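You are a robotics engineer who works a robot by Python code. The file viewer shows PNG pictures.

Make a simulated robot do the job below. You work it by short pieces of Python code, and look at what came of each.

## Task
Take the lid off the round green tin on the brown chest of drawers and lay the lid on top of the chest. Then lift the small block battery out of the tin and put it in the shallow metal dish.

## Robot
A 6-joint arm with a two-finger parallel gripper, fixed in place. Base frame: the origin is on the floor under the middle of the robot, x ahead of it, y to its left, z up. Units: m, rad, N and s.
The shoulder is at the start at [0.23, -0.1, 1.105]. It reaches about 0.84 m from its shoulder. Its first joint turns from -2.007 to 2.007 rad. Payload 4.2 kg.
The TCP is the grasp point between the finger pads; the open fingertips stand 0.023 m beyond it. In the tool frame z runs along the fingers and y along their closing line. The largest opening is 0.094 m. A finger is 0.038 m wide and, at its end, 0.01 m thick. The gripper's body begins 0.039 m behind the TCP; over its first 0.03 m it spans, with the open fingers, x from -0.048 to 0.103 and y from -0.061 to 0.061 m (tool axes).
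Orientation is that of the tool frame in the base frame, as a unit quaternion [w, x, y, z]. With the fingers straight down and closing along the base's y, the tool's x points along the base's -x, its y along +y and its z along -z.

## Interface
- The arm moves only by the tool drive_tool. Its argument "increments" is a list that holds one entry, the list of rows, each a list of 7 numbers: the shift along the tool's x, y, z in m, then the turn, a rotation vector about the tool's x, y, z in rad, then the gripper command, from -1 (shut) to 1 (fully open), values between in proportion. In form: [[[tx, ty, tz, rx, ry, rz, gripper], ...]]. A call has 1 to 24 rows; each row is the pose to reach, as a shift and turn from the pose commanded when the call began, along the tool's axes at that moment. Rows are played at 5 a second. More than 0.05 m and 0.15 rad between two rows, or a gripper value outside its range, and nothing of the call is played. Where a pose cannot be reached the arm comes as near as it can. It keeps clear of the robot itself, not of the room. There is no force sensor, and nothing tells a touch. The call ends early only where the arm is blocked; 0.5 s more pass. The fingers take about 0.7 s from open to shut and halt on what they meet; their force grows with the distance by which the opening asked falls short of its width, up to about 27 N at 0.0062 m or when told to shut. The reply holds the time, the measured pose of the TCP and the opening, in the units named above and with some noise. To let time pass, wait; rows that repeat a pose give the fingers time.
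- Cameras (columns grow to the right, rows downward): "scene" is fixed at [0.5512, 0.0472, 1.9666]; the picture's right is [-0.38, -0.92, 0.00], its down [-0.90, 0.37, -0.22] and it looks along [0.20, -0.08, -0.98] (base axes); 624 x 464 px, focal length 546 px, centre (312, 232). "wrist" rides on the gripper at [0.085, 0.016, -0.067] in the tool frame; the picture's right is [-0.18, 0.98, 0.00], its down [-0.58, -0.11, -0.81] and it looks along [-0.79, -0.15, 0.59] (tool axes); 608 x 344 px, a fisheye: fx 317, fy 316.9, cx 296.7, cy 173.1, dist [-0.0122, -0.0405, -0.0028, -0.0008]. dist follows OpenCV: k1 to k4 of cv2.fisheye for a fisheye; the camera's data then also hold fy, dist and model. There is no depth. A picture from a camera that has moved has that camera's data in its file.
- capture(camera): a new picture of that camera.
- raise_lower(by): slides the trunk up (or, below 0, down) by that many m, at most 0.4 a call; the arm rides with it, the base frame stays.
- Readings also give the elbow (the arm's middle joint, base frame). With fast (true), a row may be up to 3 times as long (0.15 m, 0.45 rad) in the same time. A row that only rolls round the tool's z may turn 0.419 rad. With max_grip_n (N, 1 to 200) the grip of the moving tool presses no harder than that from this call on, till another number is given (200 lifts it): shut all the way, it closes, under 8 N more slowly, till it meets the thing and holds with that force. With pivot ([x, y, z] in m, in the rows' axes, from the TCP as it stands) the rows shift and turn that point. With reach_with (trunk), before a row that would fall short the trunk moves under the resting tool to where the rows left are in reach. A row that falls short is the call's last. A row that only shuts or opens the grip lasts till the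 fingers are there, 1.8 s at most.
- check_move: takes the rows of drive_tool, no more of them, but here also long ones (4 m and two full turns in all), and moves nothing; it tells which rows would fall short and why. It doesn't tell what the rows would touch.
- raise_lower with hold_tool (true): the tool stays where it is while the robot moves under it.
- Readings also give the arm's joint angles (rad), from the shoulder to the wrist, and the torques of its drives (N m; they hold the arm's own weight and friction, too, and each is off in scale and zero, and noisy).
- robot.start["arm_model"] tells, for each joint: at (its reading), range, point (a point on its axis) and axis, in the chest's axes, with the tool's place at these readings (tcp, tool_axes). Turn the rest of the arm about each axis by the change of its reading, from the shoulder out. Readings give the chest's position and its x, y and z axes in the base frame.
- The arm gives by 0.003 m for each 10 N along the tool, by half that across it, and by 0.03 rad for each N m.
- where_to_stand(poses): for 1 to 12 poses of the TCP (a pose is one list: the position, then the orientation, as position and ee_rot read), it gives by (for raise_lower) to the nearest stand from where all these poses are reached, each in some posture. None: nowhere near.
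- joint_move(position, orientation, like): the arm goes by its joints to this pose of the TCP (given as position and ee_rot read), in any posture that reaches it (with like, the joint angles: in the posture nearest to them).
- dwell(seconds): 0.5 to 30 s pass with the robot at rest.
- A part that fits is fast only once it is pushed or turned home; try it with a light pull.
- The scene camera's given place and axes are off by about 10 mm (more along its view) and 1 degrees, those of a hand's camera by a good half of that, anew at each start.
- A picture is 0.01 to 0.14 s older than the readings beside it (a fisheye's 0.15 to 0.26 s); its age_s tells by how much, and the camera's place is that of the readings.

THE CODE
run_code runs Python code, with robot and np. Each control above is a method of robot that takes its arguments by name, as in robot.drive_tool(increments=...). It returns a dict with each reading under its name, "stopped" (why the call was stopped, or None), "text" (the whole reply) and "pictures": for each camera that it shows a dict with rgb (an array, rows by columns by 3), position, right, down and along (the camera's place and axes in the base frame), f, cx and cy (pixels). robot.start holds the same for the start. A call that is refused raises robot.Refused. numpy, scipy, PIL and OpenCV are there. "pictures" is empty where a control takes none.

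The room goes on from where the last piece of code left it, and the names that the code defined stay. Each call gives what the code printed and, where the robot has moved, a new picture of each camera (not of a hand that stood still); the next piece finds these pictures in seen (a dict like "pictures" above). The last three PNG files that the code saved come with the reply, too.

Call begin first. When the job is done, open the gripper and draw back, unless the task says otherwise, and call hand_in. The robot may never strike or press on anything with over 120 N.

Request:
begin()

```text
The code runs in /workdir/runs/start0.
time: 0.0
position: [0.5781, -0.1768, 1.1432]
ee_rot: [0.0, -0.001, 1.0, 0.0]
grip_width: 0.0938
joint angles: [0.218, 0.099, 0.0, 2.016, 0.0, 1.026, -0.218]
joint torques: [0.44, -13.92, 0.1, -6.44, -0.1, -0.04, 0.12]
elbow: [0.2987, -0.1174, 1.4482]
trunk travel left (down, up): [-0.7, 0.29]
chest position: [0.2312, -0.0013, 1.1057]
chest axes: [[1.0, -0.0002, 0.0], [0.0002, 1.0, 0.0001], [0.0, -0.0001, 1.0]]
at 0 s; pictures: scene, wrist
```

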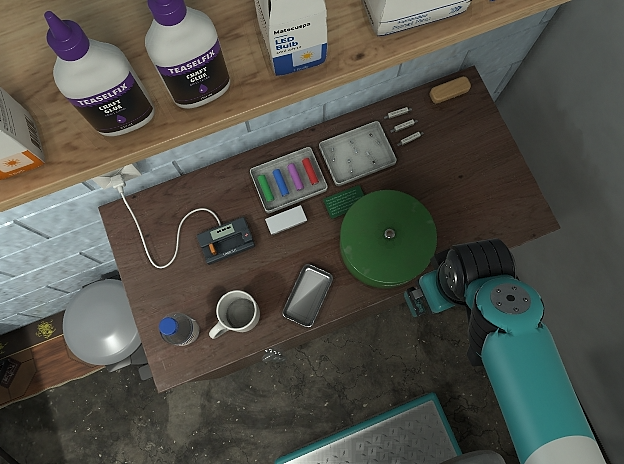

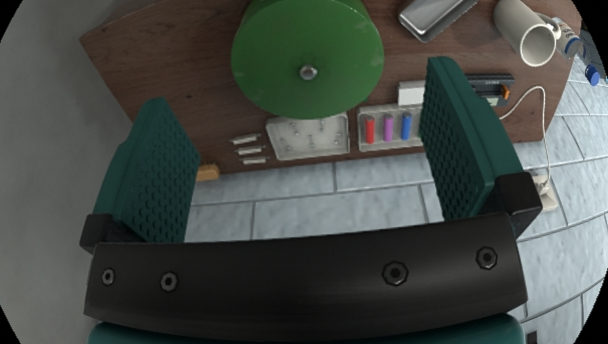

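```python
from PIL import Image
import cv2
print(robot.start.keys())
for k,p in robot.start['pictures'].items():
    print(k,{a:b for a,b in p.items() if a!='rgb'})
print(robot.start['arm_model'])
def up(p,name,box=None,s=3):
    im=Image.fromarray(np.asarray(p['rgb']).astype(np.uint8))
    if box: im=im.crop(box)
    im=im.resize((int(im.width*s),int(im.height*s)),Image.BICUBIC); im.save(name)
up(robot.start['pictures']['scene'],'a.png',(90,50,570,400),3)
up(robot.start['pictures']['wrist'],'b.png',None,2.5)
```

```text
dict_keys(['stopped', 'text', 'time', 'position', 'ee_rot', 'grip_width', 'joint angles', 'joint torques', 'elbow', 'trunk travel left (down, up)', 'chest position', 'chest axes', 'pictures', 'arm_model'])
scene {'position': array([0.5512, 0.0472, 1.9666]), 'right': array([-0.3823, -0.924 ,  0.    ]), 'down': array([-0.9012,  0.3729, -0.2209]), 'along': array([ 0.2041, -0.0844, -0.9753]), 'f': 546.5, 'cx': 312.0, 'cy': 232.0, 'age_s': 0.105}
wrist {'position': array([ 0.4914, -0.1597,  1.2089]), 'right': array([1.843e-01, 9.828e-01, 3.000e-04]), 'down': array([ 0.583 , -0.1096,  0.805 ]), 'along': array([ 0.7913, -0.1482, -0.5932]), 'f': 317.0, 'cx': 296.7, 'cy': 173.1, 'fy': 316.9, 'dist': array([-0.0122, -0.0405, -0.0028, -0.0008]), 'model': 'fisheye', 'age_s': 0.189}
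{'at': [0.21764, 0.09879, 0.0, 2.01655, 0.0, 1.02608, -0.21747], 'range': [[-1.95477, 1.95477], [-0.31416, 2.70526], [0.0, 0.0], [0.03491, 2.56563], [-1.46608, 1.46608], [-2.00713, 2.00713], [-3.00197, 3.00197]], 'point': [[0.0, -0.0999, -0.0999], [-0.0001, -0.0999, 0.0001], [0.0101, -0.1022, 0.1045], [0.0691, -0.1152, 0.3446], [0.2831, -0.1626, 0.2545], [0.3467, -0.1766, 0.2151], [0.3467, -0.1766, 0.1451]], 'axis': [[0.0, -0.0001, -1.0], [0.216, 0.9764, -0.0001], [0.0, 0.0, 0.0], [0.216, 0.9764, -0.0001], [-0.5058, 0.1118, -0.8554], [0.2159, 0.9764, 0.0], [0.0001, -0.0001, -1.0]], 'slides': [False, False, False, False, False, False, False], 'tcp': [0.3467, -0.1766, 0.0381], 'tool_axes': [[-1.0, 0.0002, -0.0001], [0.0002, 1.0, -0.0001], [0.0001, -0.0001, -1.0]]}
at 0 s; pictures: a.png, b.png
```

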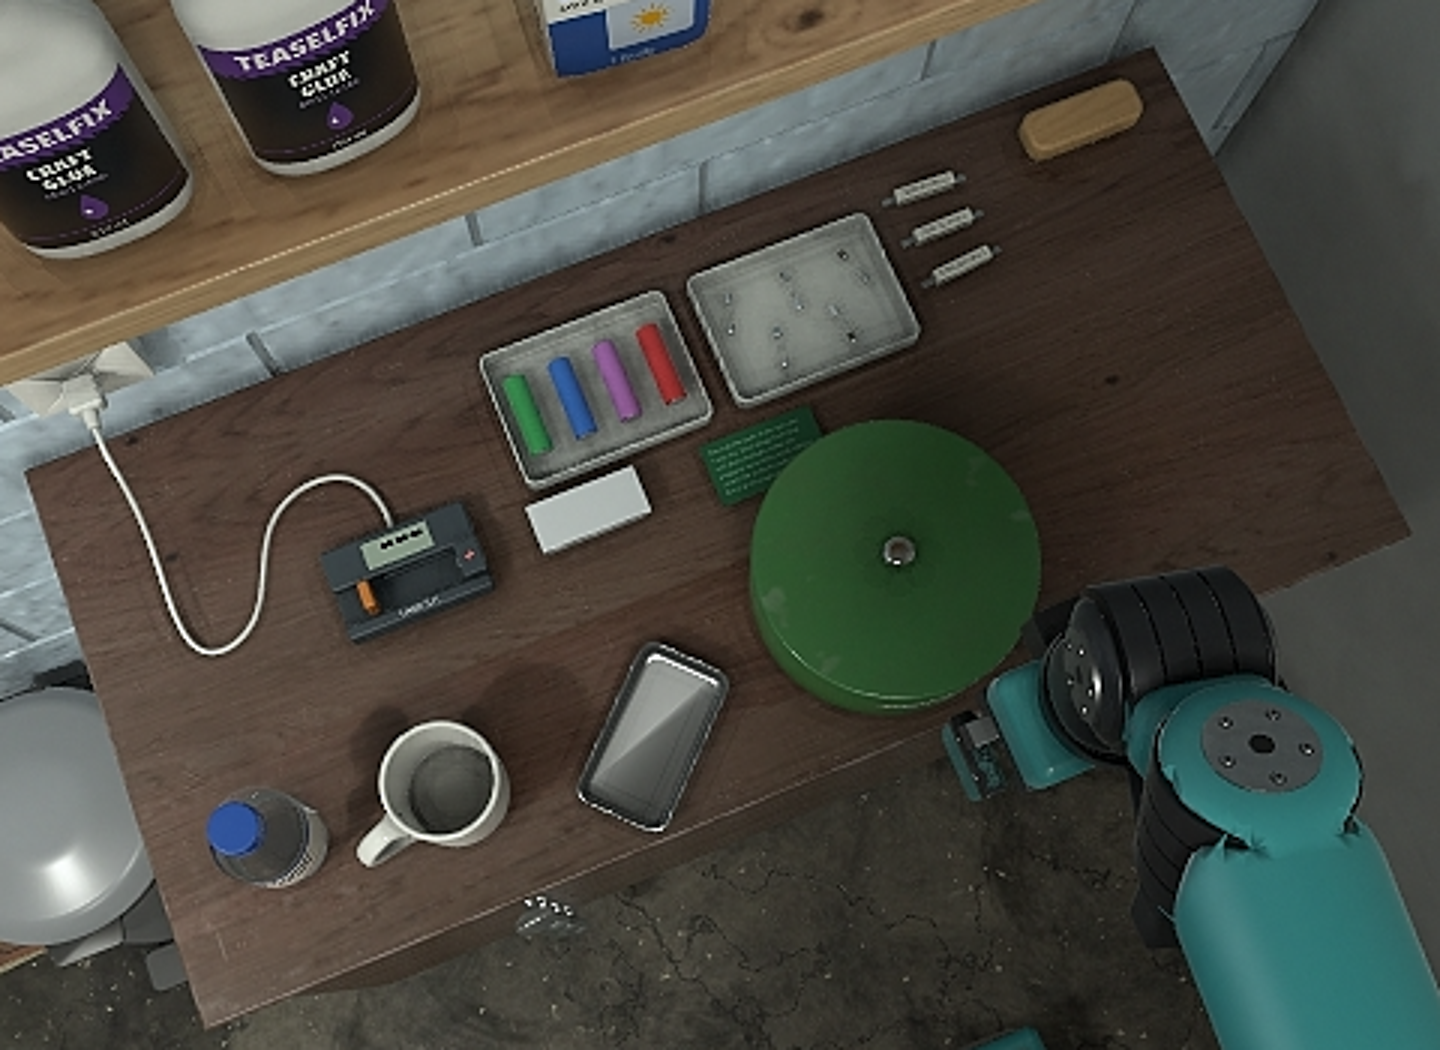

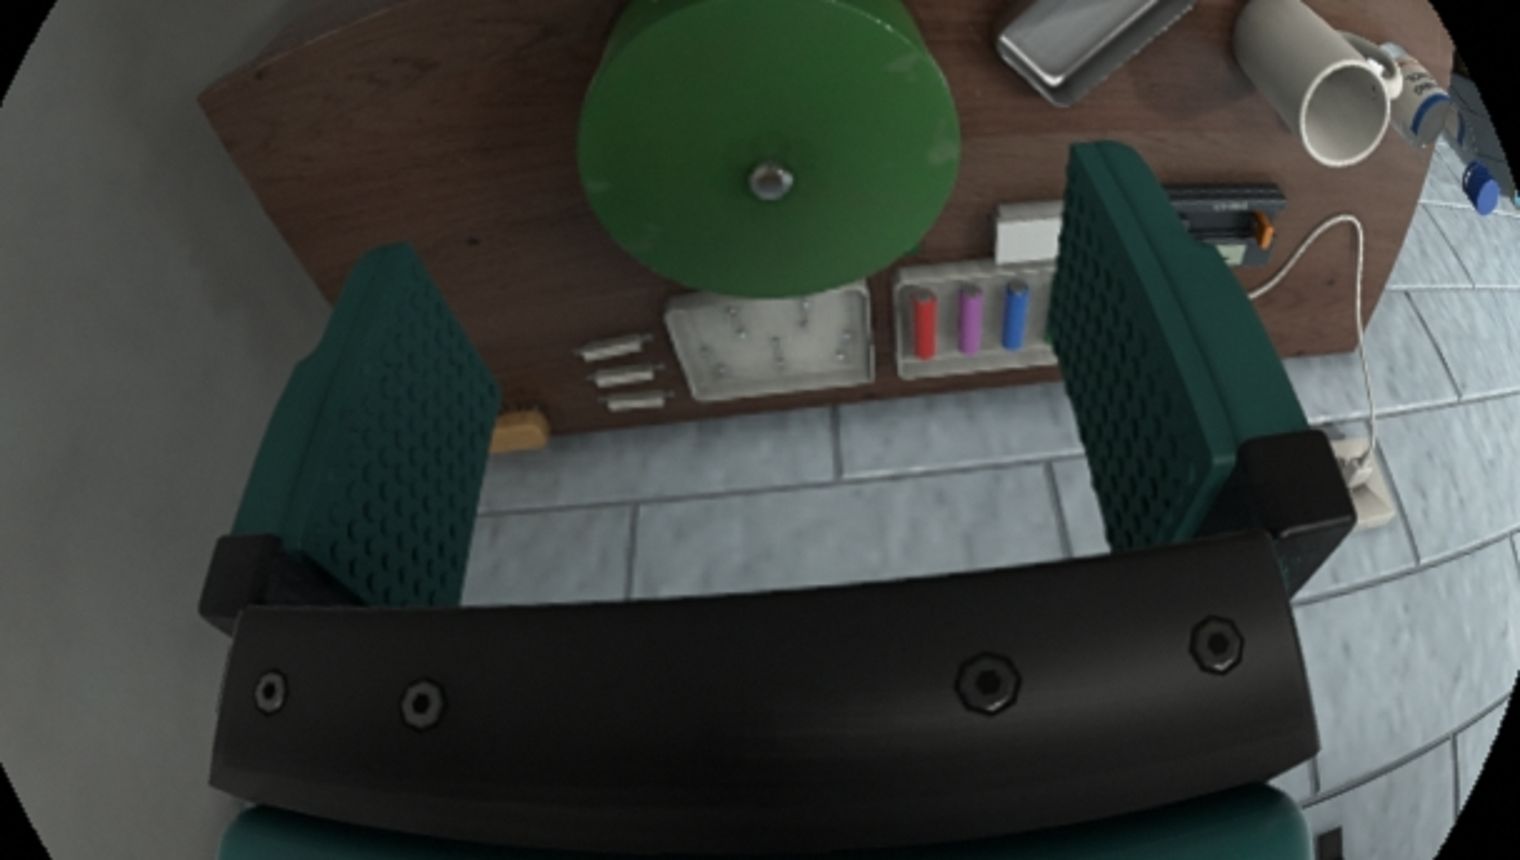

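```python
from scipy.spatial.transform import Rotation as Rot
def ray(p,u,v):
    if p.get('model')=='fisheye':
        K=np.array([[p['f'],0,p['cx']],[0,p['fy'],p['cy']],[0,0,1]])
        xd=(u-p['cx'])/p['f']; yd=(v-p['cy'])/p['fy']; td=np.hypot(xd,yd); k=p['dist']; t=td
        for i in range(30):
            f=t*(1+k[0]*t**2+k[1]*t**4+k[2]*t**6+k[3]*t**8)-td
            t-=f/(1+3*k[0]*t**2+5*k[1]*t**4+7*k[2]*t**6+9*k[3]*t**8)
        d=np.array([np.sin(t)*xd/max(td,1e-9),np.sin(t)*yd/max(td,1e-9),np.cos(t)])
    else:
        d=np.array([(u-p['cx'])/p['f'],(v-p['cy'])/p['f'],1])
    d=d[0]*np.array(p['right'])+d[1]*np.array(p['down'])+d[2]*np.array(p['along'])
    return np.array(p['position']),d/np.linalg.norm(d)
def proj(p,X):
    d=np.asarray(X)-p['position']; x,y,z=d@p['right'],d@p['down'],d@p['along']
    if p.get('model')=='fisheye':
        r=np.hypot(x,y); t=np.arctan2(r,z); k=p['dist']
        td=t*(1+k[0]*t**2+k[1]*t**4+k[2]*t**6+k[3]*t**8)
        return np.stack([p['cx']+p['f']*td*x/r,p['cy']+p['fy']*td*y/r],-1)
    return np.stack([p['cx']+p['f']*x/z,p['cy']+p['f']*y/z],-1)
def tri(rs):
    A=np.zeros((3,3));b=np.zeros(3)
    for o,d in rs:
        M=np.eye(3)-np.outer(d,d);A+=M;b+=M@o
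    X=np.linalg.solve(A,b)
    return X,[float(np.linalg.norm(np.cross(X-o,d))) for o,d in rs]
def onz(p,u,v,z):
    o,d=ray(p,u,v); return o+d*(z-o[2])/d[2]
S0=robot.start['pictures']['scene'];W0=robot.start['pictures']['wrist']
np.set_printoptions(precision=4,suppress=True)
def sc(u,v): return (u/3+90-0.33,v/3+50-.33)
def wr(u,v): return (u/2.5-.3,v/2.5-.3)
for n,a,b in [('knob',(899,550),(770,181)),('corner FR',(1410,532),(199,99)),('knot',(1111,380),(473,241)),('knot2',(1331,556),(260,74)),('orange',(368,597),(1263,230)),('cap',(236,826),(1484,193)),('mug',(437,778),(1345,112)),('red',(661,364),(925,326)),('fuse',(961,265),(614,349))]:
    print(n,*tri([ray(S0,*sc(*a)),ray(W0,*wr(*b))]))
```

```text
knob [ 0.7144 -0.1884  0.8925] [0.0005129329874466334, 0.0005129329874467205]
corner FR [ 0.6029 -0.5653  0.7843] [0.004900661295091837, 0.00490066129509194]
knot [ 0.789  -0.4098  0.7921] [0.0023648079855192066, 0.0023648079855192795]
knot2 [ 0.6078 -0.5006  0.7893] [0.004024779831729786, 0.004024779831729961]
orange [0.8406 0.1585 0.8157] [0.0009560989217614638, 0.0009560989217616947]
cap [0.7079 0.2757 0.9223] [0.0008605705576295737, 0.0008605705576296861]
mug [0.6938 0.1526 0.876 ] [0.0011010757873907815, 0.0011010757873907197]
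red [ 0.9259 -0.1028  0.8025] [0.0002449472094817231, 0.00024494720948182454]
fuse [ 0.9136 -0.3422  0.7977] [0.0023403061858577393, 0.0023403061858578867]
at 0 s; pictures: none, as the robot has not moved
```

```python
def ortho(p,z,x0,x1,y0,y1,res,name,grid=0.05,marks=()):
    xs=np.arange(x1,x0,-res); ys=np.arange(y1,y0,-res)
    X,Y=np.meshgrid(xs,ys,indexing='ij')
    uv=proj(p,np.stack([X,Y,np.full_like(X,z)],-1)).astype(np.float32)
    im=cv2.remap(np.asarray(p['rgb']).astype(np.uint8),uv[...,0],uv[...,1],cv2.INTER_CUBIC)
    im=np.clip(255*(im/255.)**0.75,0,255).astype(np.uint8).copy()
    if grid:
        ov=im.copy()
        for x in np.arange(np.ceil(x0/grid)*grid,x1,grid):
            r=int(round((x1-x)/res)); cv2.line(ov,(0,r),(im.shape[1],r),(255,255,0),1); cv2.putText(im,'%.2f'%x,(2,r-2),0,0.4,(255,255,0));cv2.putText(ov,'%.2f'%x,(2,r-2),0,0.4,(255,255,0))
        for y in np.arange(np.ceil(y0/grid)*grid,y1,grid):
            c=int(round((y1-y)/res)); cv2.line(ov,(c,0),(c,im.shape[0]),(255,255,0),1); cv2.putText(im,'%.2f'%y,(c+2,12),0,0.4,(255,255,0));cv2.putText(ov,'%.2f'%y,(c+2,12),0,0.4,(255,255,0))
        im=cv2.addWeighted(im,.7,ov,.3,0)
    for (x,y,r) in marks:
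        cv2.circle(im,(int(round((y1-y)/res)),int(round((x1-x)/res))),max(2,int(r/res)),(255,0,0),1)
    if name: Image.fromarray(im).save(name)
    return im
ortho(S0,0.79,0.55,1.1,-0.62,0.4,0.0007,'a.png')
ortho(W0,0.79,0.55,1.1,-0.62,0.4,0.0007,'b.png');
```

```text
at 0 s; pictures: a.png, b.png
```

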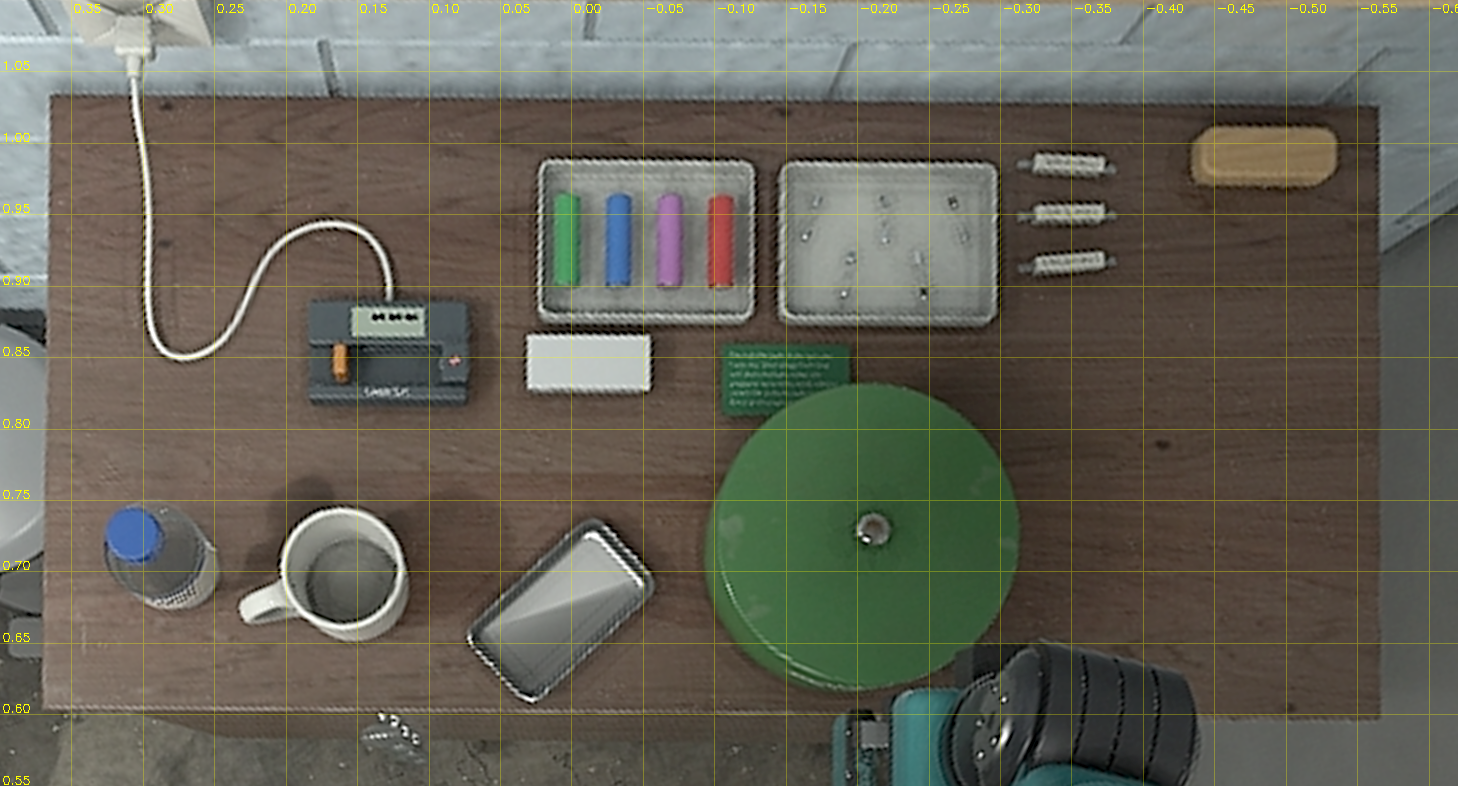

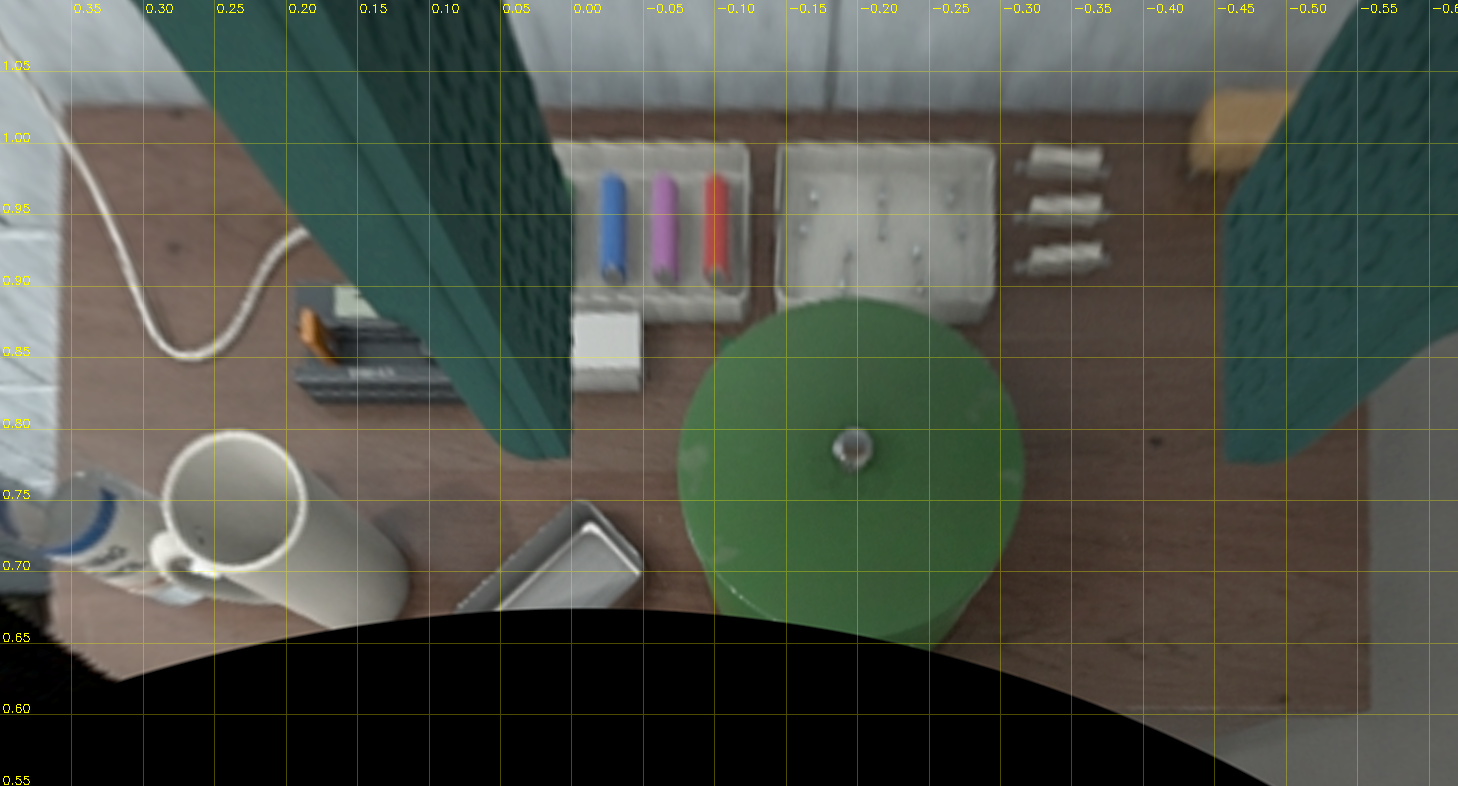

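```python
def q2R(q): return Rot.from_quat([q[1],q[2],q[3],q[0]])
def R2q(R): q=R.as_quat(); return [q[3],q[0],q[1],q[2]]
RD=Rot.from_matrix(np.diag([-1.,1,-1]))
def ori(yaw=0,pitch=0):
    # pitch>0 : fingers point forward (+x)
    return Rot.from_euler('z',yaw)*Rot.from_euler('y',-pitch)*RD
st={'p':np.array(robot.start['position']),'R':q2R(robot.start['ee_rot']),'g':1.0,'r':robot.start}
def mkrows(p,R,g,step,rstep,p0=None,R0=None):
    p0=st['p'] if p0 is None else p0; R0=st['R'] if R0 is None else R0
    d=R0.inv().apply(np.asarray(p)-p0); rv=(R0.inv()*R).as_rotvec()
    n=int(max(1,np.ceil(np.linalg.norm(d)/step),np.ceil(np.linalg.norm(rv)/rstep)))
    return d,rv,n
def rep(r):
    print('t',r['time'],'pos',np.array(r['position']),'rot err',(st['R'].inv()*q2R(r['ee_rot'])).as_rotvec(),'dp',np.array(r['position'])-st['p'],'w',r['grip_width'],'stop',r['stopped'])
    print('   q',r['joint angles'],'tau',r['joint torques'],'elbow',r['elbow'])
def go(p=None,R=None,g=None,step=0.025,rstep=0.1,quiet=False,hold=0,**kw):
    p=st['p'] if p is None else np.asarray(p,float); R=st['R'] if R is None else R; g=st['g'] if g is None else g
    while True:
        d,rv,n=mkrows(p,R,g,step,rstep); m=min(n,24-hold)
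        rows=[list(map(float,np.r_[d*i/n,rv*i/n,g])) for i in range(1,m+1)]
        if m==n: rows+= [rows[-1]]*hold
        r=robot.drive_tool(increments=[rows],**kw)
        st['p']=st['p']+st['R'].apply(d*m/n); st['R']=st['R']*Rot.from_rotvec(rv*m/n); st['g']=g; st['r']=r
        if r['stopped']:
            print('STOPPED',r['text']); rep(r); st['p']=np.array(r['position']); st['R']=q2R(r['ee_rot']); return r
        if m==n: break
    if not quiet: rep(r)
    return r
def chk(p,R):
    d,rv,n=mkrows(p,R,1,0.05,0.15); n=min(n,24)
    r=robot.check_move(increments=[[list(map(float,np.r_[d*i/n,rv*i/n,st['g']])) for i in range(1,n+1)]]); print(r['text'])
def cap(c='wrist'): return robot.capture(camera=c)['pictures'][c]
chk([0.714,-0.188,0.9],RD); chk([0.745,-0.425,0.82],RD); chk([0.67,0.01,0.82],RD)
r=go([0.62,-0.188,1.03],RD)
print(r['text'])
robot.dwell(seconds=0.5)
W1=cap(); S1=cap('scene'); up(W1,'a.png',None,2.5)
```

```text
every row is in reach
every row is in reach
every row is in reach
t 1.5 pos [ 0.6185 -0.1892  1.0287] rot err [ 0.     0.    -0.002] dp [-0.0015 -0.0012 -0.0013] w 0.0938 stop None
   q [0.227, 0.387, 0.0, 2.033, 0.0, 0.719, -0.225] tau [0.6, -19.89, -0.04, -4.96, -0.1, -0.12, 0.08] elbow [0.3941, -0.1399, 1.416]
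time: 1.5
position: [0.6185, -0.1892, 1.0287]
ee_rot: [0.0, -0.001, 1.0, 0.0]
grip_width: 0.0938
joint angles: [0.227, 0.387, 0.0, 2.033, 0.0, 0.719, -0.225]
joint torques: [0.6, -19.89, -0.04, -4.96, -0.1, -0.12, 0.08]
elbow: [0.3941, -0.1399, 1.416]
joints allow a turn about the tool's z of: [3.142, -2.793]
trunk travel left (down, up): [-0.7, 0.29]
chest position: [0.2311, -0.0013, 1.1058]
chest axes: [[1.0, 0.0, -0.0001], [0.0, 1.0, 0.0001], [0.0001, -0.0001, 1.0]]
at 2 s; pictures: scene, wrist, a.png
```

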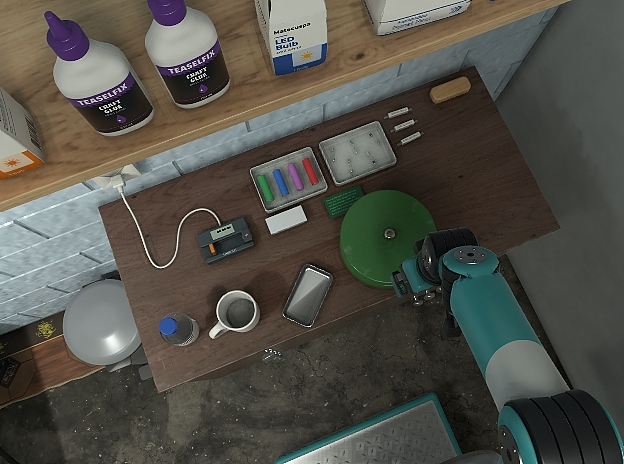

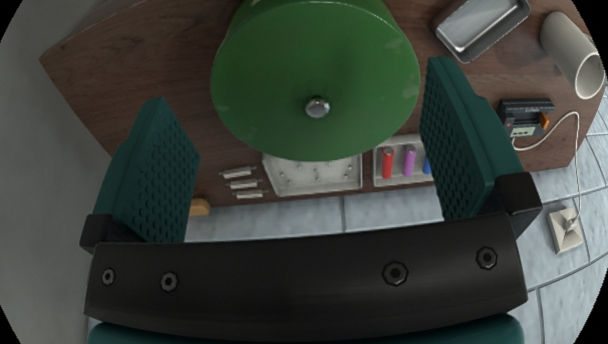

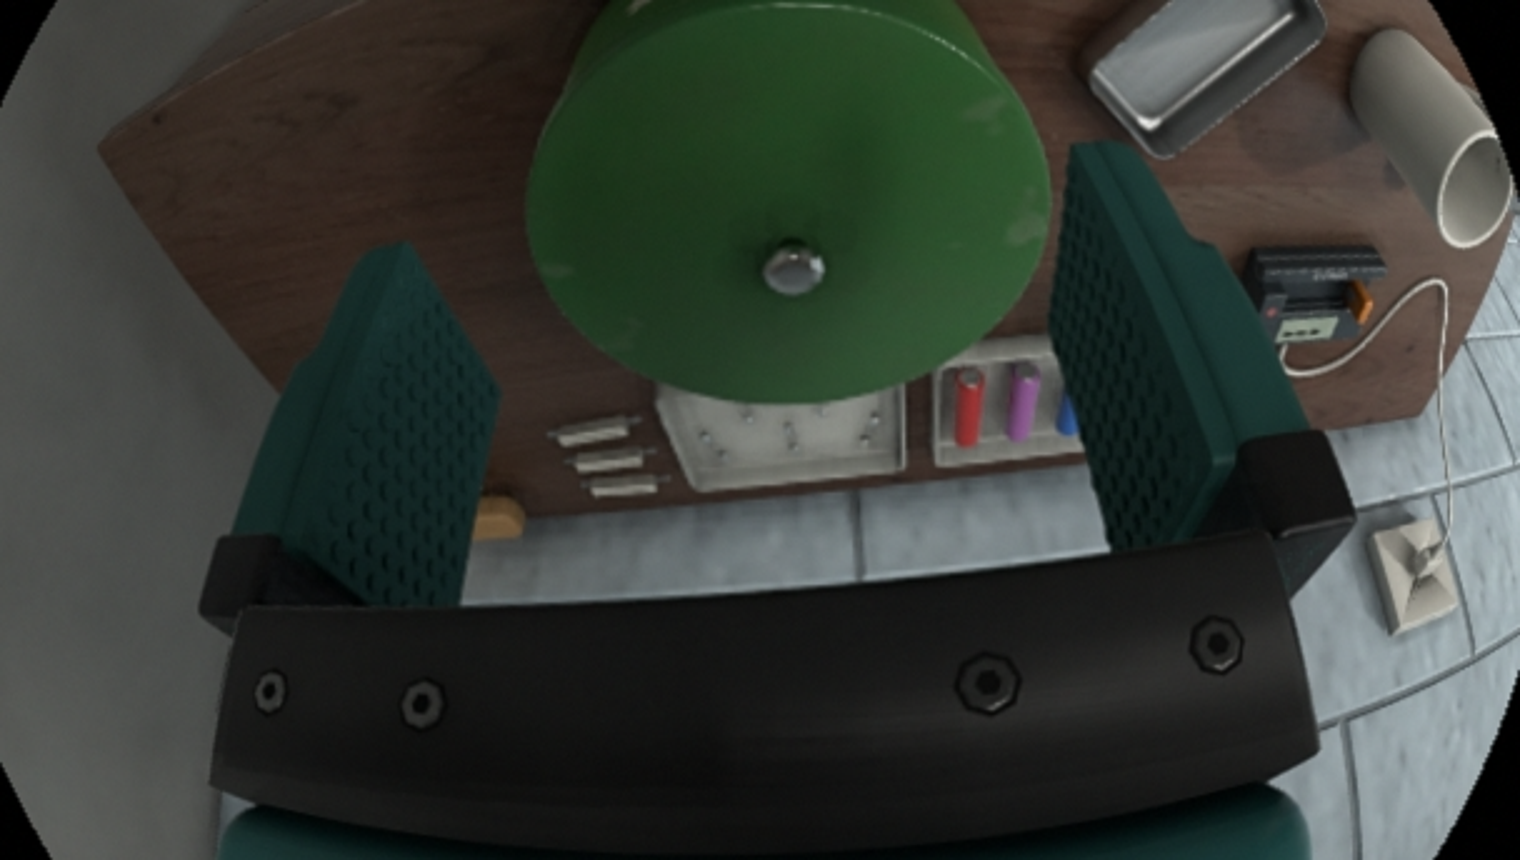

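```python
views=[(W0,robot.start),(W1,r)]
def view():
    r=robot.dwell(seconds=0.5); c=robot.capture(camera='wrist'); w=c['pictures']['wrist']; views.append((w,r)); return w
go([0.60,-0.188,0.94],RD); W2=view()
go([0.69,-0.188,0.96],RD); W3=view()
go([0.714,-0.188,0.96],ori(0.9)); W4=view()
go([0.714,-0.188,0.96],ori(-0.9)); W5=view()
go([0.714,-0.188,0.96],RD); W6=view()
def mont(ps,name,box=None,s=2,cols=2,gam=0.8):
    ims=[]
    for i,p in enumerate(ps):
        im=Image.fromarray(np.clip(255*(np.asarray(p['rgb'])/255.)**gam,0,255).astype(np.uint8))
        if box: im=im.crop(box[i] if isinstance(box,list) else box)
        ims.append(im.resize((int(im.width*s),int(im.height*s)),Image.BICUBIC))
    w,h=ims[0].size; M=Image.new('RGB',(w*cols,h*((len(ims)+cols-1)//cols)))
    for i,im in enumerate(ims): M.paste(im,((i%cols)*w,(i//cols)*h))
    M.save(name)
mont([W2,W3,W4,W5],'a.png',None,1.3)
K=np.array([0.7144,-0.1884,0.8925])
ws=[W1,W2,W3,W4,W5,W6]; bx=[]
for w in ws:
    u,v=np.round(proj(w,K)).astype(int); bx.append((u-40,v-40,u+40,v+40))
print(bx); mont(ws,'b.png',bx,6,3)
```

```text
t 3.3 pos [ 0.5995 -0.1889  0.9389] rot err [ 0.     0.    -0.002] dp [-0.0005 -0.0009 -0.0011] w 0.0938 stop None
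   q [0.234, 0.56, 0.0, 2.15, 0.0, 0.431, -0.234] tau [0.31, -21.07, -0.36, -3.72, -0.09, 0.05, 0.14] elbow [0.4447, -0.1488, 1.3814]
t 4.9 pos [ 0.6869 -0.1878  0.9601] rot err [ 0.     0.002 -0.002] dp [-0.0031  0.0002  0.0001] w 0.0938 stop None
   q [0.188, 0.667, 0.0, 1.803, 0.0, 0.674, -0.188] tau [0.61, -23.07, 0.0, -4.98, -0.17, -0.11, 0.05] elbow [0.4718, -0.1473, 1.3573]
t 7.6 pos [ 0.7134 -0.187   0.9595] rot err [-0.0071  0.001  -0.0049] dp [-0.0006  0.001  -0.0005] w 0.0938 stop None
   q [0.182, 0.721, 0.0, 1.691, -0.002, 0.733, -1.084] tau [0.75, -25.74, -0.02, -5.32, -0.09, -0.03, 0.11] elbow [0.4832, -0.1471, 1.3422]
t 12.1 pos [ 0.7128 -0.1884  0.9598] rot err [-0.0027 -0.0009  0.0067] dp [-0.0012 -0.0004 -0.0002] w 0.0938 stop None
   q [0.182, 0.717, 0.0, 1.698, -0.002, 0.726, 0.726] tau [0.61, -26.57, -0.11, -5.0, -0.11, -0.03, 0.06] elbow [0.4812, -0.1509, 1.3416]
t 14.8 pos [ 0.7125 -0.1882  0.9598] rot err [-0.002  0.002  0.   ] dp [-0.0015 -0.0002 -0.0002] w 0.0938 stop None
   q [0.183, 0.717, 0.0, 1.698, -0.003, 0.728, -0.18] tau [0.3, -25.27, -0.08, -5.31, -0.12, 0.06, 0.06] elbow [0.4844, -0.148, 1.3453]
[(np.int64(277), np.int64(66), np.int64(357), np.int64(146)), (np.int64(285), np.int64(171), np.int64(365), np.int64(251)), (np.int64(265), np.int64(58), np.int64(345), np.int64(138)), (np.int64(256), np.int64(16), np.int64(336), np.int64(96)), (np.int64(257), np.int64(19), np.int64(337), np.int64(99)), (np.int64(257), np.int64(21), np.int64(337), np.int64(101))]
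at 15 s; pictures: scene, wrist, a.png, b.png
```

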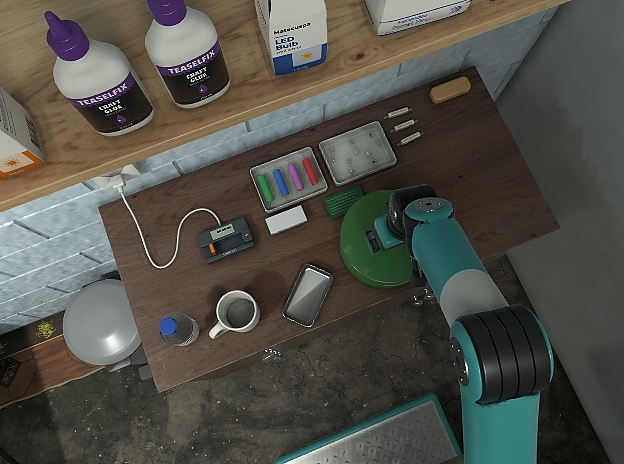

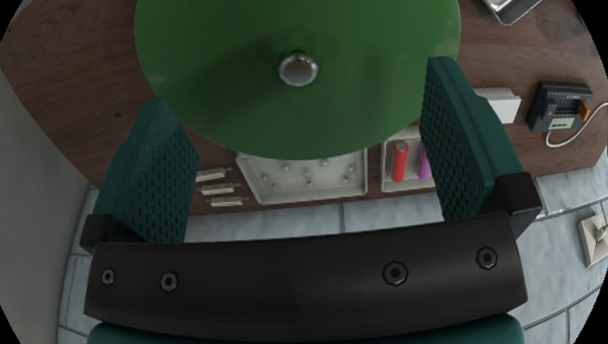

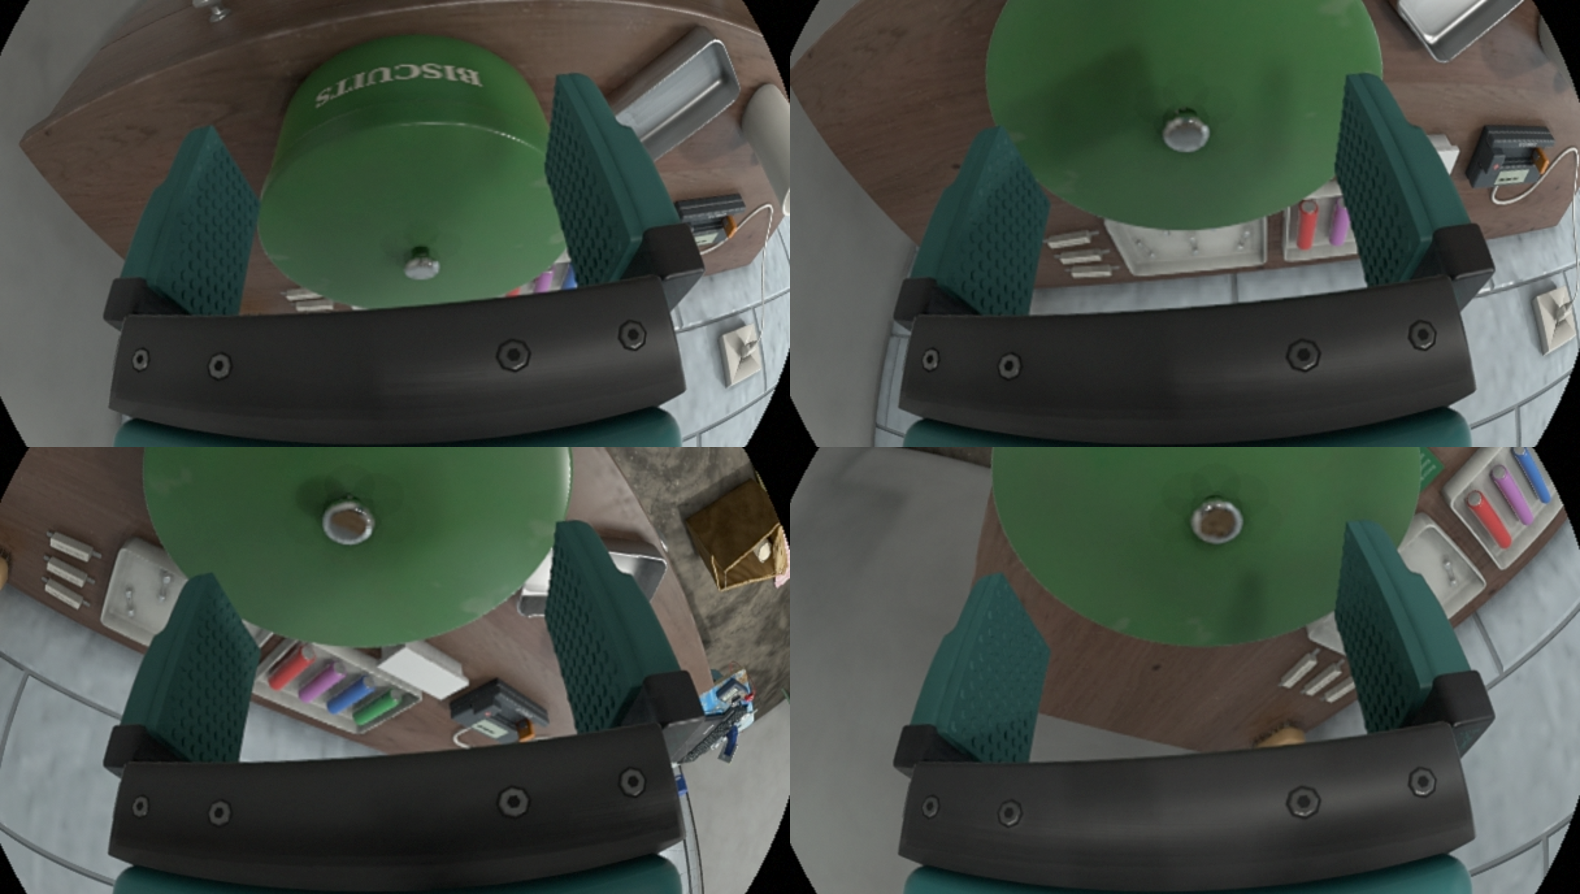

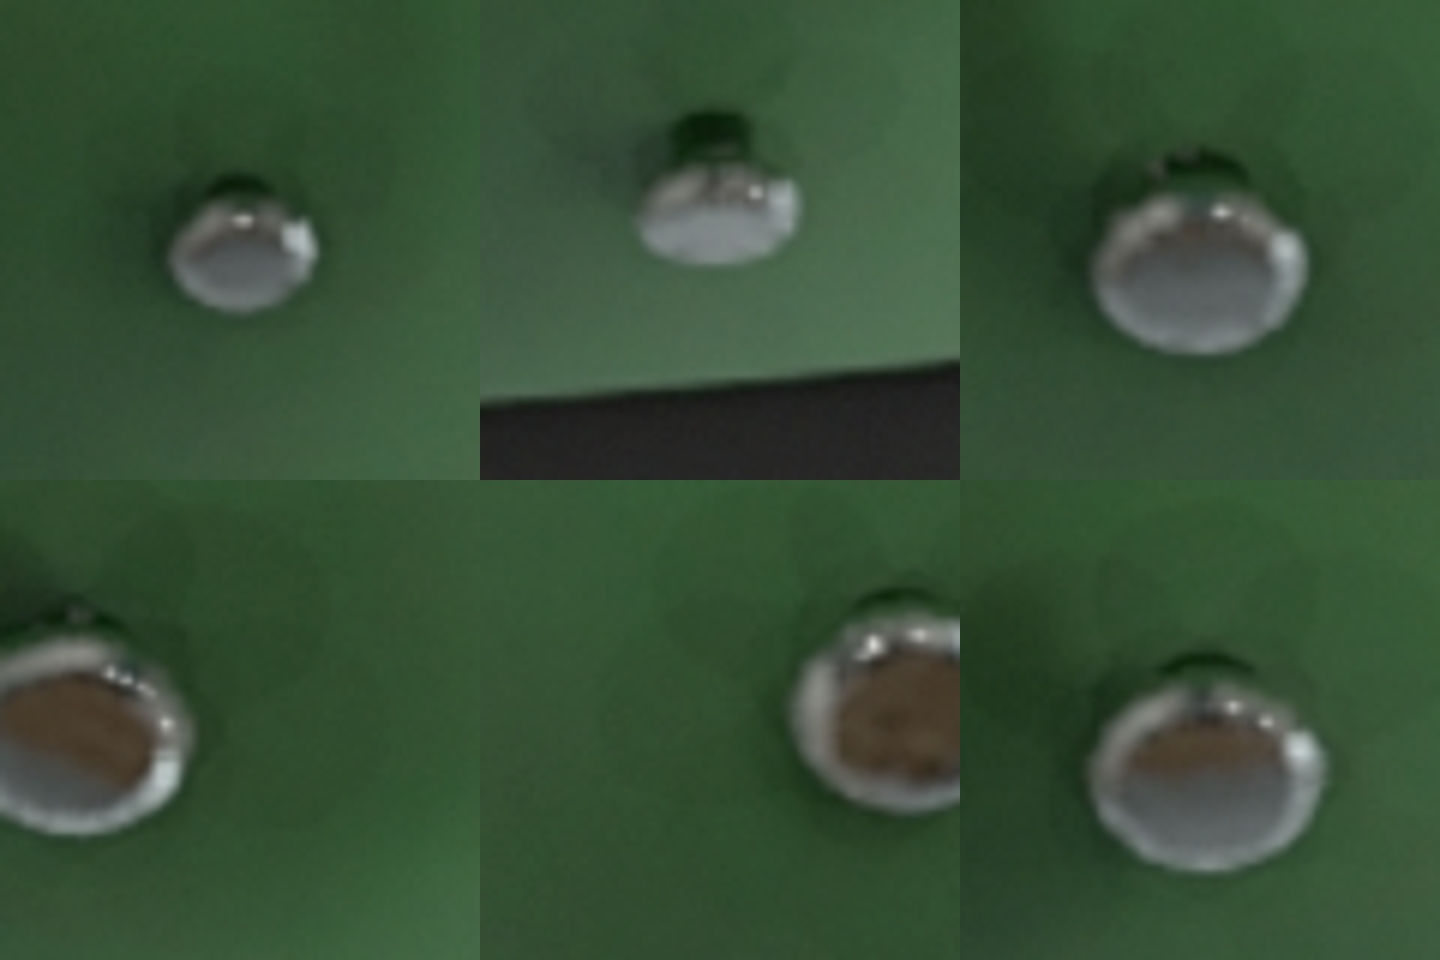

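```python
from scipy import ndimage as ndi
from scipy.optimize import least_squares
def knobpx(w,K):
    u,v=np.round(proj(w,K)).astype(int); im=np.asarray(w['rgb']).astype(float)
    u0,v0=max(u-60,0),max(v-40,0); c=im[v0:v+45,u0:u+60]
    m=(c[...,1]<1.25*c[...,0])&(c.sum(-1)>100)
    m=ndi.binary_fill_holes(ndi.binary_closing(m,iterations=1))
    l,n=ndi.label(m); best=None
    for i in range(1,n+1):
        yy,xx=np.nonzero(l==i)
        if len(yy)<60: continue
        d=np.hypot(xx.mean()+u0-u,yy.mean()+v0-v)
        if best is None or d<best[0]: best=(d,xx.mean()+u0,yy.mean()+v0,xx.max()-xx.min()+1,yy.max()-yy.min()+1)
    return best[1:]
kp=[knobpx(w,K) for w,_ in views]
print(np.array(kp))
X,e=tri([ray(w,*k[:2]) for (w,_),k in zip(views,kp)]); print(X,np.array(e))
for (w,_),k in zip(views,kp): print(np.linalg.norm(X-w['position'])*k[2]/317)
def corr(w,c):
    # c: 3 shift, 3 rot, in camera axes
    M=np.stack([w['right'],w['down'],w['along']],1); M2=M@Rot.from_rotvec(c[3:6]).as_matrix()
    o=dict(w); o['position']=w['position']+M@c[:3]; o['right'],o['down'],o['along']=M2.T; return o
def res(x):
    out=[proj(corr(w,x[3:]),x[:3])-np.array(k[:2]) for (w,_),k in zip(views,kp)]
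    return np.r_[np.concatenate(out)/1.0,x[3:6]/0.004,x[6:9]/0.008]
s=least_squares(res,np.r_[X,np.zeros(6)]); print(s.x,s.fun); print(np.sqrt(np.diag(np.linalg.inv(s.jac.T@s.jac))))
```

```text
[[307.7581  71.7903  17.      16.    ]
 [316.9228 108.2493  25.      18.    ]
 [324.0983 206.4213  27.      17.    ]
 [304.3613 103.1299  36.      27.    ]
 [267.5399  58.5025  39.      33.    ]
 [328.1241  57.4339  39.      33.    ]
 [297.5794  70.0625  40.      31.    ]]
[ 0.7332 -0.1907  0.8739] [0.0054 0.0006 0.0031 0.0011 0.0017 0.002  0.001 ]
0.022218189912227734
0.02355638827664472
0.021783070939864087
0.02254228543149406
0.022332388881155033
0.022306840929550723
0.023434780292075054
[ 0.7342 -0.1909  0.8834  0.0005  0.0024  0.0031 -0.0158 -0.001  -0.0001] [-0.0533  1.56   -0.2605 -0.38   -0.2032 -0.4293  1.2178  0.5787 -0.5312
 -1.3107 -1.2813 -0.3436  1.0439  1.0939  0.13    0.6059  0.7841 -1.9758
 -0.1221 -0.0097]
[0.0005 0.0006 0.0044 0.0009 0.0033 0.0025 0.0043 0.004  0.0058]
at 15 s; pictures: none, as the robot has not moved
```

```python
go([0.68,-0.19,1.03],RD,quiet=True); view()
go([0.70,-0.19,1.03],ori(0,-0.4),quiet=True); view()
go([0.68,-0.19,1.02],ori(0,0.3),quiet=True); view()
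go([0.68,-0.12,1.03],Rot.from_euler('x',0.4)*RD,quiet=True); view()
go([0.68,-0.26,1.03],Rot.from_euler('x',-0.4)*RD,quiet=True); view()
go([0.68,-0.36,1.0],RD,quiet=True); view()
go([0.66,-0.02,1.02],RD,quiet=True); view()
go([0.66,-0.02,0.97],ori(0,-0.2)); view()
mont([w for w,_ in views[7:]],'a.png',None,1.0,cols=3)
```

```text
t 32.0 pos [ 0.6598 -0.0213  0.9707] rot err [-0.0004 -0.0017  0.004 ] dp [-0.0002 -0.0013  0.0007] w 0.0938 stop None
   q [-0.162, 0.661, 0.0, 1.78, -0.049, 0.895, 0.201] tau [0.36, -24.49, -0.22, -4.66, -0.17, 0.12, 0.11] elbow [0.4685, -0.0603, 1.3579]
at 32 s; pictures: scene, wrist, a.png
```

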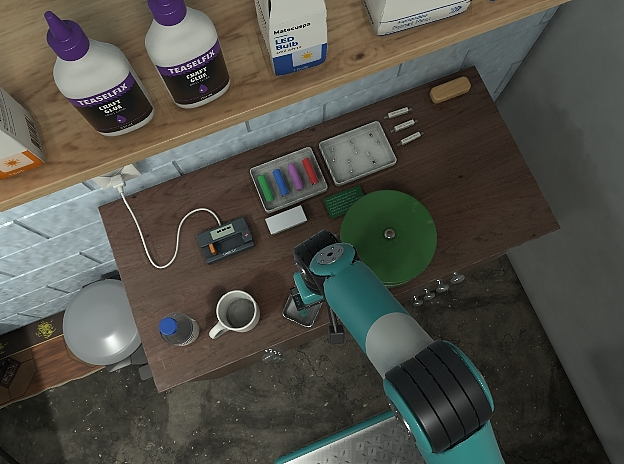

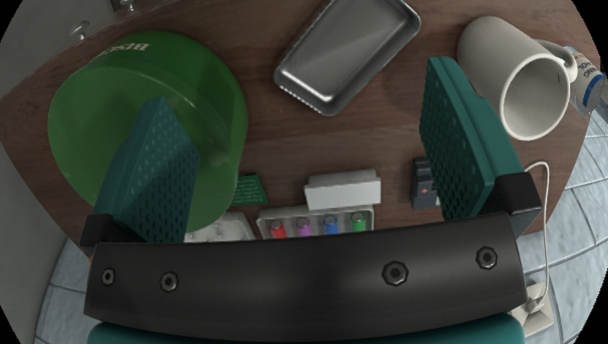

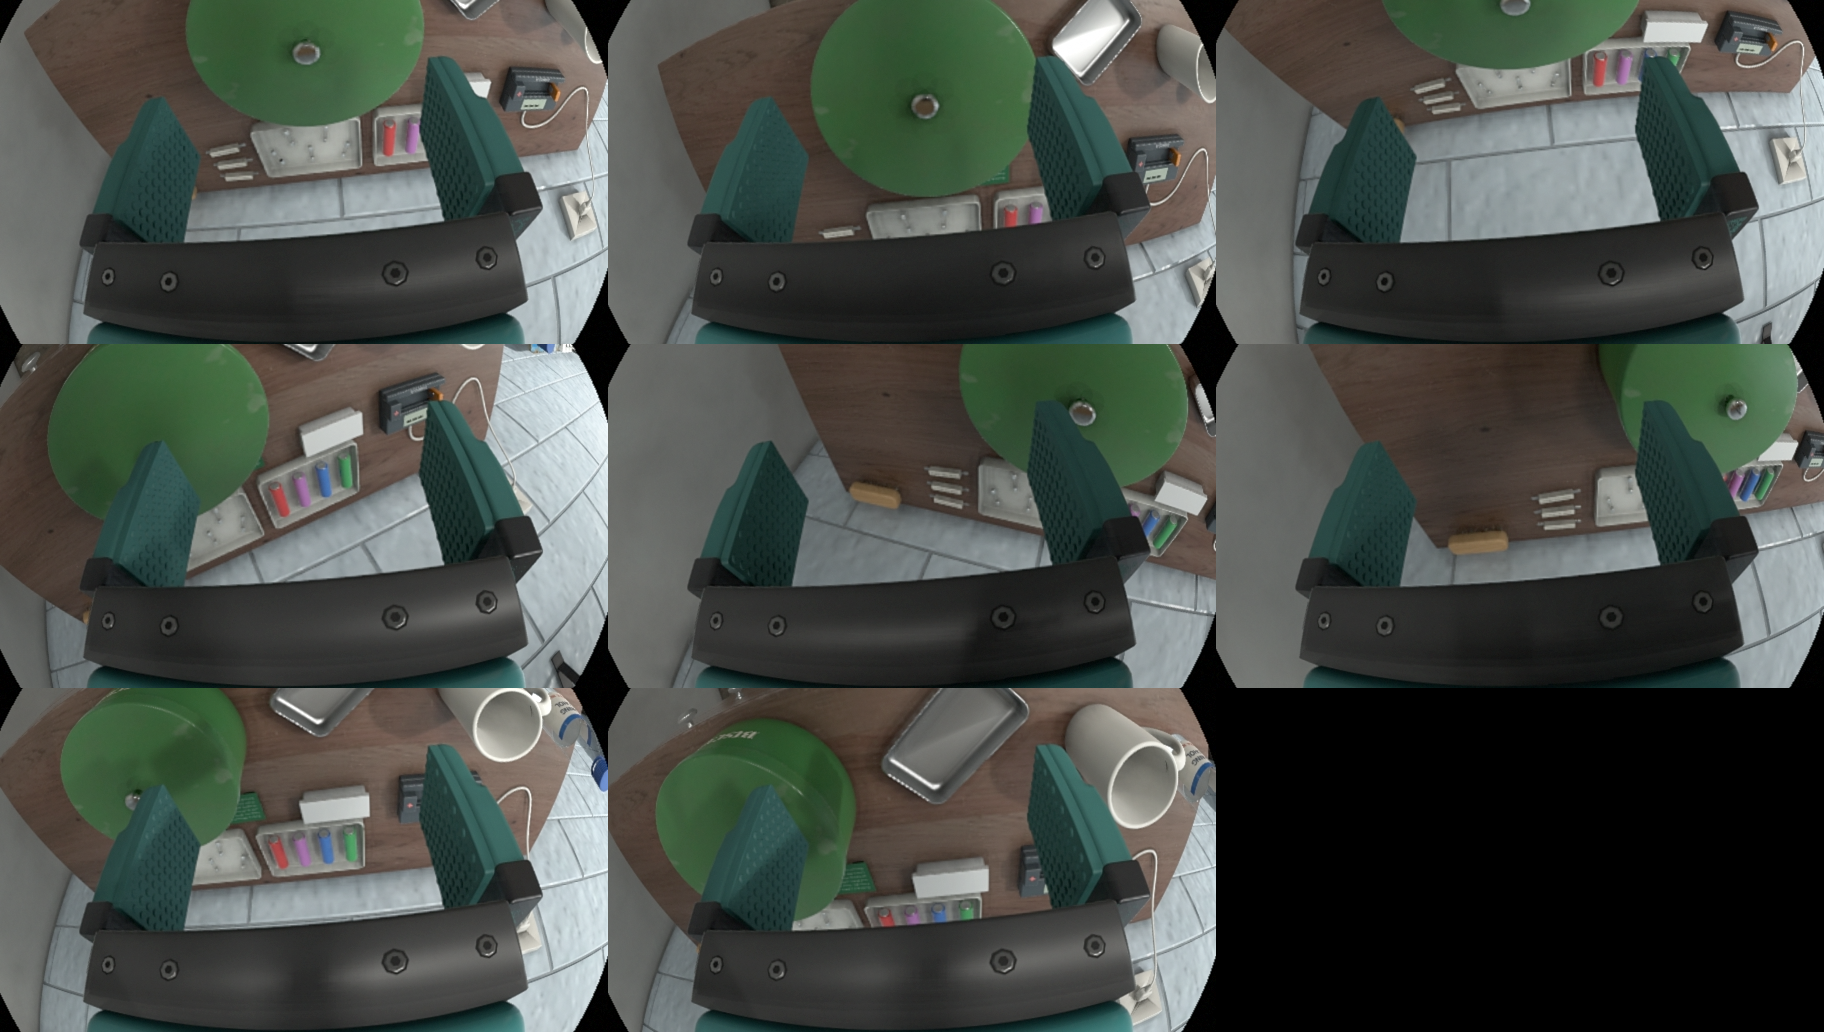

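```python
mask=np.full((344,608),255,np.uint8)
cv2.fillPoly(mask,[np.array([(72,344),(72,205),(90,195),(115,135),(140,92),(170,88),(208,155),(196,235),(432,214),(412,135),(420,50),(458,50),(500,95),(530,165),(550,205),(535,344)])],0)
yy,xx=np.mgrid[:344,:608]; mask[np.hypot(xx-296.7,yy-173.1)>290]=0
sift=cv2.SIFT_create(contrastThreshold=0.015)
def feats(w):
    g=cv2.cvtColor(np.asarray(w['rgb']).astype(np.uint8),cv2.COLOR_RGB2GRAY); g=cv2.resize(g,None,fx=2,fy=2,interpolation=cv2.INTER_CUBIC)
    k,d=sift.detectAndCompute(g,cv2.resize(mask,None,fx=2,fy=2,interpolation=cv2.INTER_NEAREST))
    return np.array([a.pt for a in k])/2-0.25-0.125,d
F=[feats(w) for w,_ in views]
def camdir(w,uv):
    M=np.stack([w['right'],w['down'],w['along']],1)
    return np.array([np.linalg.solve(M,ray(w,*a)[1]) for a in uv])
D=[camdir(w,f[0]) for (w,_),f in zip(views,F)]
bf=cv2.BFMatcher(); pairs=[]
for i in range(len(views)):
    for j in range(i+1,len(views)):
        wi,wj=views[i][0],views[j][0]
        if np.linalg.norm(wi['position']-wj['position'])<0.02: continue
        for a,b in bf.knnMatch(F[i][1],F[j][1],k=2):
            if a.distance<0.7*b.distance:
                ri,rj=ray(wi,*F[i][0][a.queryIdx]),ray(wj,*F[j][0][a.trainIdx])
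                X,e=tri([ri,rj]); dist=(X-ri[0])@ri[1]
                if 0.1<dist<1.2 and e[0]/dist<0.02: pairs.append((i,j,a.queryIdx,a.trainIdx))
print(len(pairs)); pairs=np.array(pairs)
Di=np.array([D[i][a] for i,j,a,b in pairs]);Dj=np.array([D[j][b] for i,j,a,b in pairs])
Ms=np.array([np.stack([w['right'],w['down'],w['along']],1) for w,_ in views]); Ps=np.array([w['position'] for w,_ in views])
kv=[0,1,2,3,4,5,6,7,8,12]; Kc=np.array([0.734,-0.191,0.88])
kp={i:knobpx(views[i][0],Kc) for i in kv}; print(kp)
def res(x):
    c=x[3:9]; Rc=Rot.from_rotvec(c[3:]).as_matrix()
    pv=x[9:].reshape(-1,6)
    M=Rot.from_rotvec(pv[:,3:]).as_matrix()@Ms@Rc; P=Ps+Ms@c[:3]+pv[:,:3]
    a=np.einsum('nij,nj->ni',M[pairs[:,0]],Di); b=np.einsum('nij,nj->ni',M[pairs[:,1]],Dj); t=P[pairs[:,1]]-P[pairs[:,0]]
    e=np.einsum('ni,ni->n',np.cross(a,b),t)/np.sqrt((np.cross(t,a)**2).sum(1)+(np.cross(t,b)**2).sum(1))*317
    out=[]
    for i in kv:
        w=dict(views[i][0]); w['position']=P[i]; w['right'],w['down'],w['along']=M[i].T
        out.append(proj(w,x[:3])-np.array(kp[i][:2]))
    e=e/0.7; e=np.sign(e)*np.sqrt(2*np.log1p(e**2/2))
    return np.r_[e,np.concatenate(out)/0.7,c[:3]/0.004,c[3:]/0.008,(pv/np.array([.0005]*3+[.0015]*3)).ravel()]
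s=least_squares(res,np.r_[Kc,np.zeros(6+6*len(views))],x_scale=0.001); print(s.x[:9]); print(np.sqrt(np.diag(np.linalg.inv(s.jac.T@s.jac)))[:9])
print(np.median(np.abs(s.fun[:len(pairs)])), s.fun[len(pairs):len(pairs)+20]); print(s.x[9:].reshape(-1,6).std(0))
C=s.x[3:9]; KN=s.x[:3]
```

```text
2767
{0: (np.float64(307.758064516129), np.float64(71.79032258064515), np.int64(17), np.int64(16)), 1: (np.float64(316.92284866468844), np.float64(108.24925816023739), np.int64(25), np.int64(18)), 2: (np.float64(324.09831460674155), np.float64(206.42134831460675), np.int64(27), np.int64(17)), 3: (np.float64(304.36129905277403), np.float64(103.12990527740189), np.int64(36), np.int64(27)), 4: (np.float64(267.539858728557), np.float64(58.50252270433905), np.int64(39), np.int64(33)), 5: (np.float64(328.1241170534813), np.float64(57.43390514631685), np.int64(39), np.int64(33)), 6: (np.float64(297.5794491525424), np.float64(70.0625), np.int64(40), np.int64(31)), 7: (np.float64(305.79782608695655), np.float64(52.95217391304348), np.int64(27), np.int64(22)), 8: (np.float64(316.68110236220474), np.float64(105.6732283464567), np.int64(27), np.int64(25)), 12: (np.float64(520.8766666666667), np.float64(65.21333333333334), np.int64(19), np.int64(20))}
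[ 0.7338 -0.1905  0.8826  0.0002  0.002   0.005  -0.0108  0.0029 -0.0018]
[0.0005 0.0005 0.0011 0.0005 0.0008 0.0007 0.0013 0.0015 0.0013]
0.3264265790159488 [-0.2821  1.4272 -0.1911  0.156  -0.019   0.6408  0.3366 -0.3033  0.0647
 -0.3173 -0.4651 -0.6228  0.3533  0.2419 -0.0246  0.2553 -0.0215 -0.0165
 -0.6214 -0.259 ]
[0.0004 0.0003 0.0004 0.0009 0.001  0.0006]
at 32 s; pictures: none, as the robot has not moved
```

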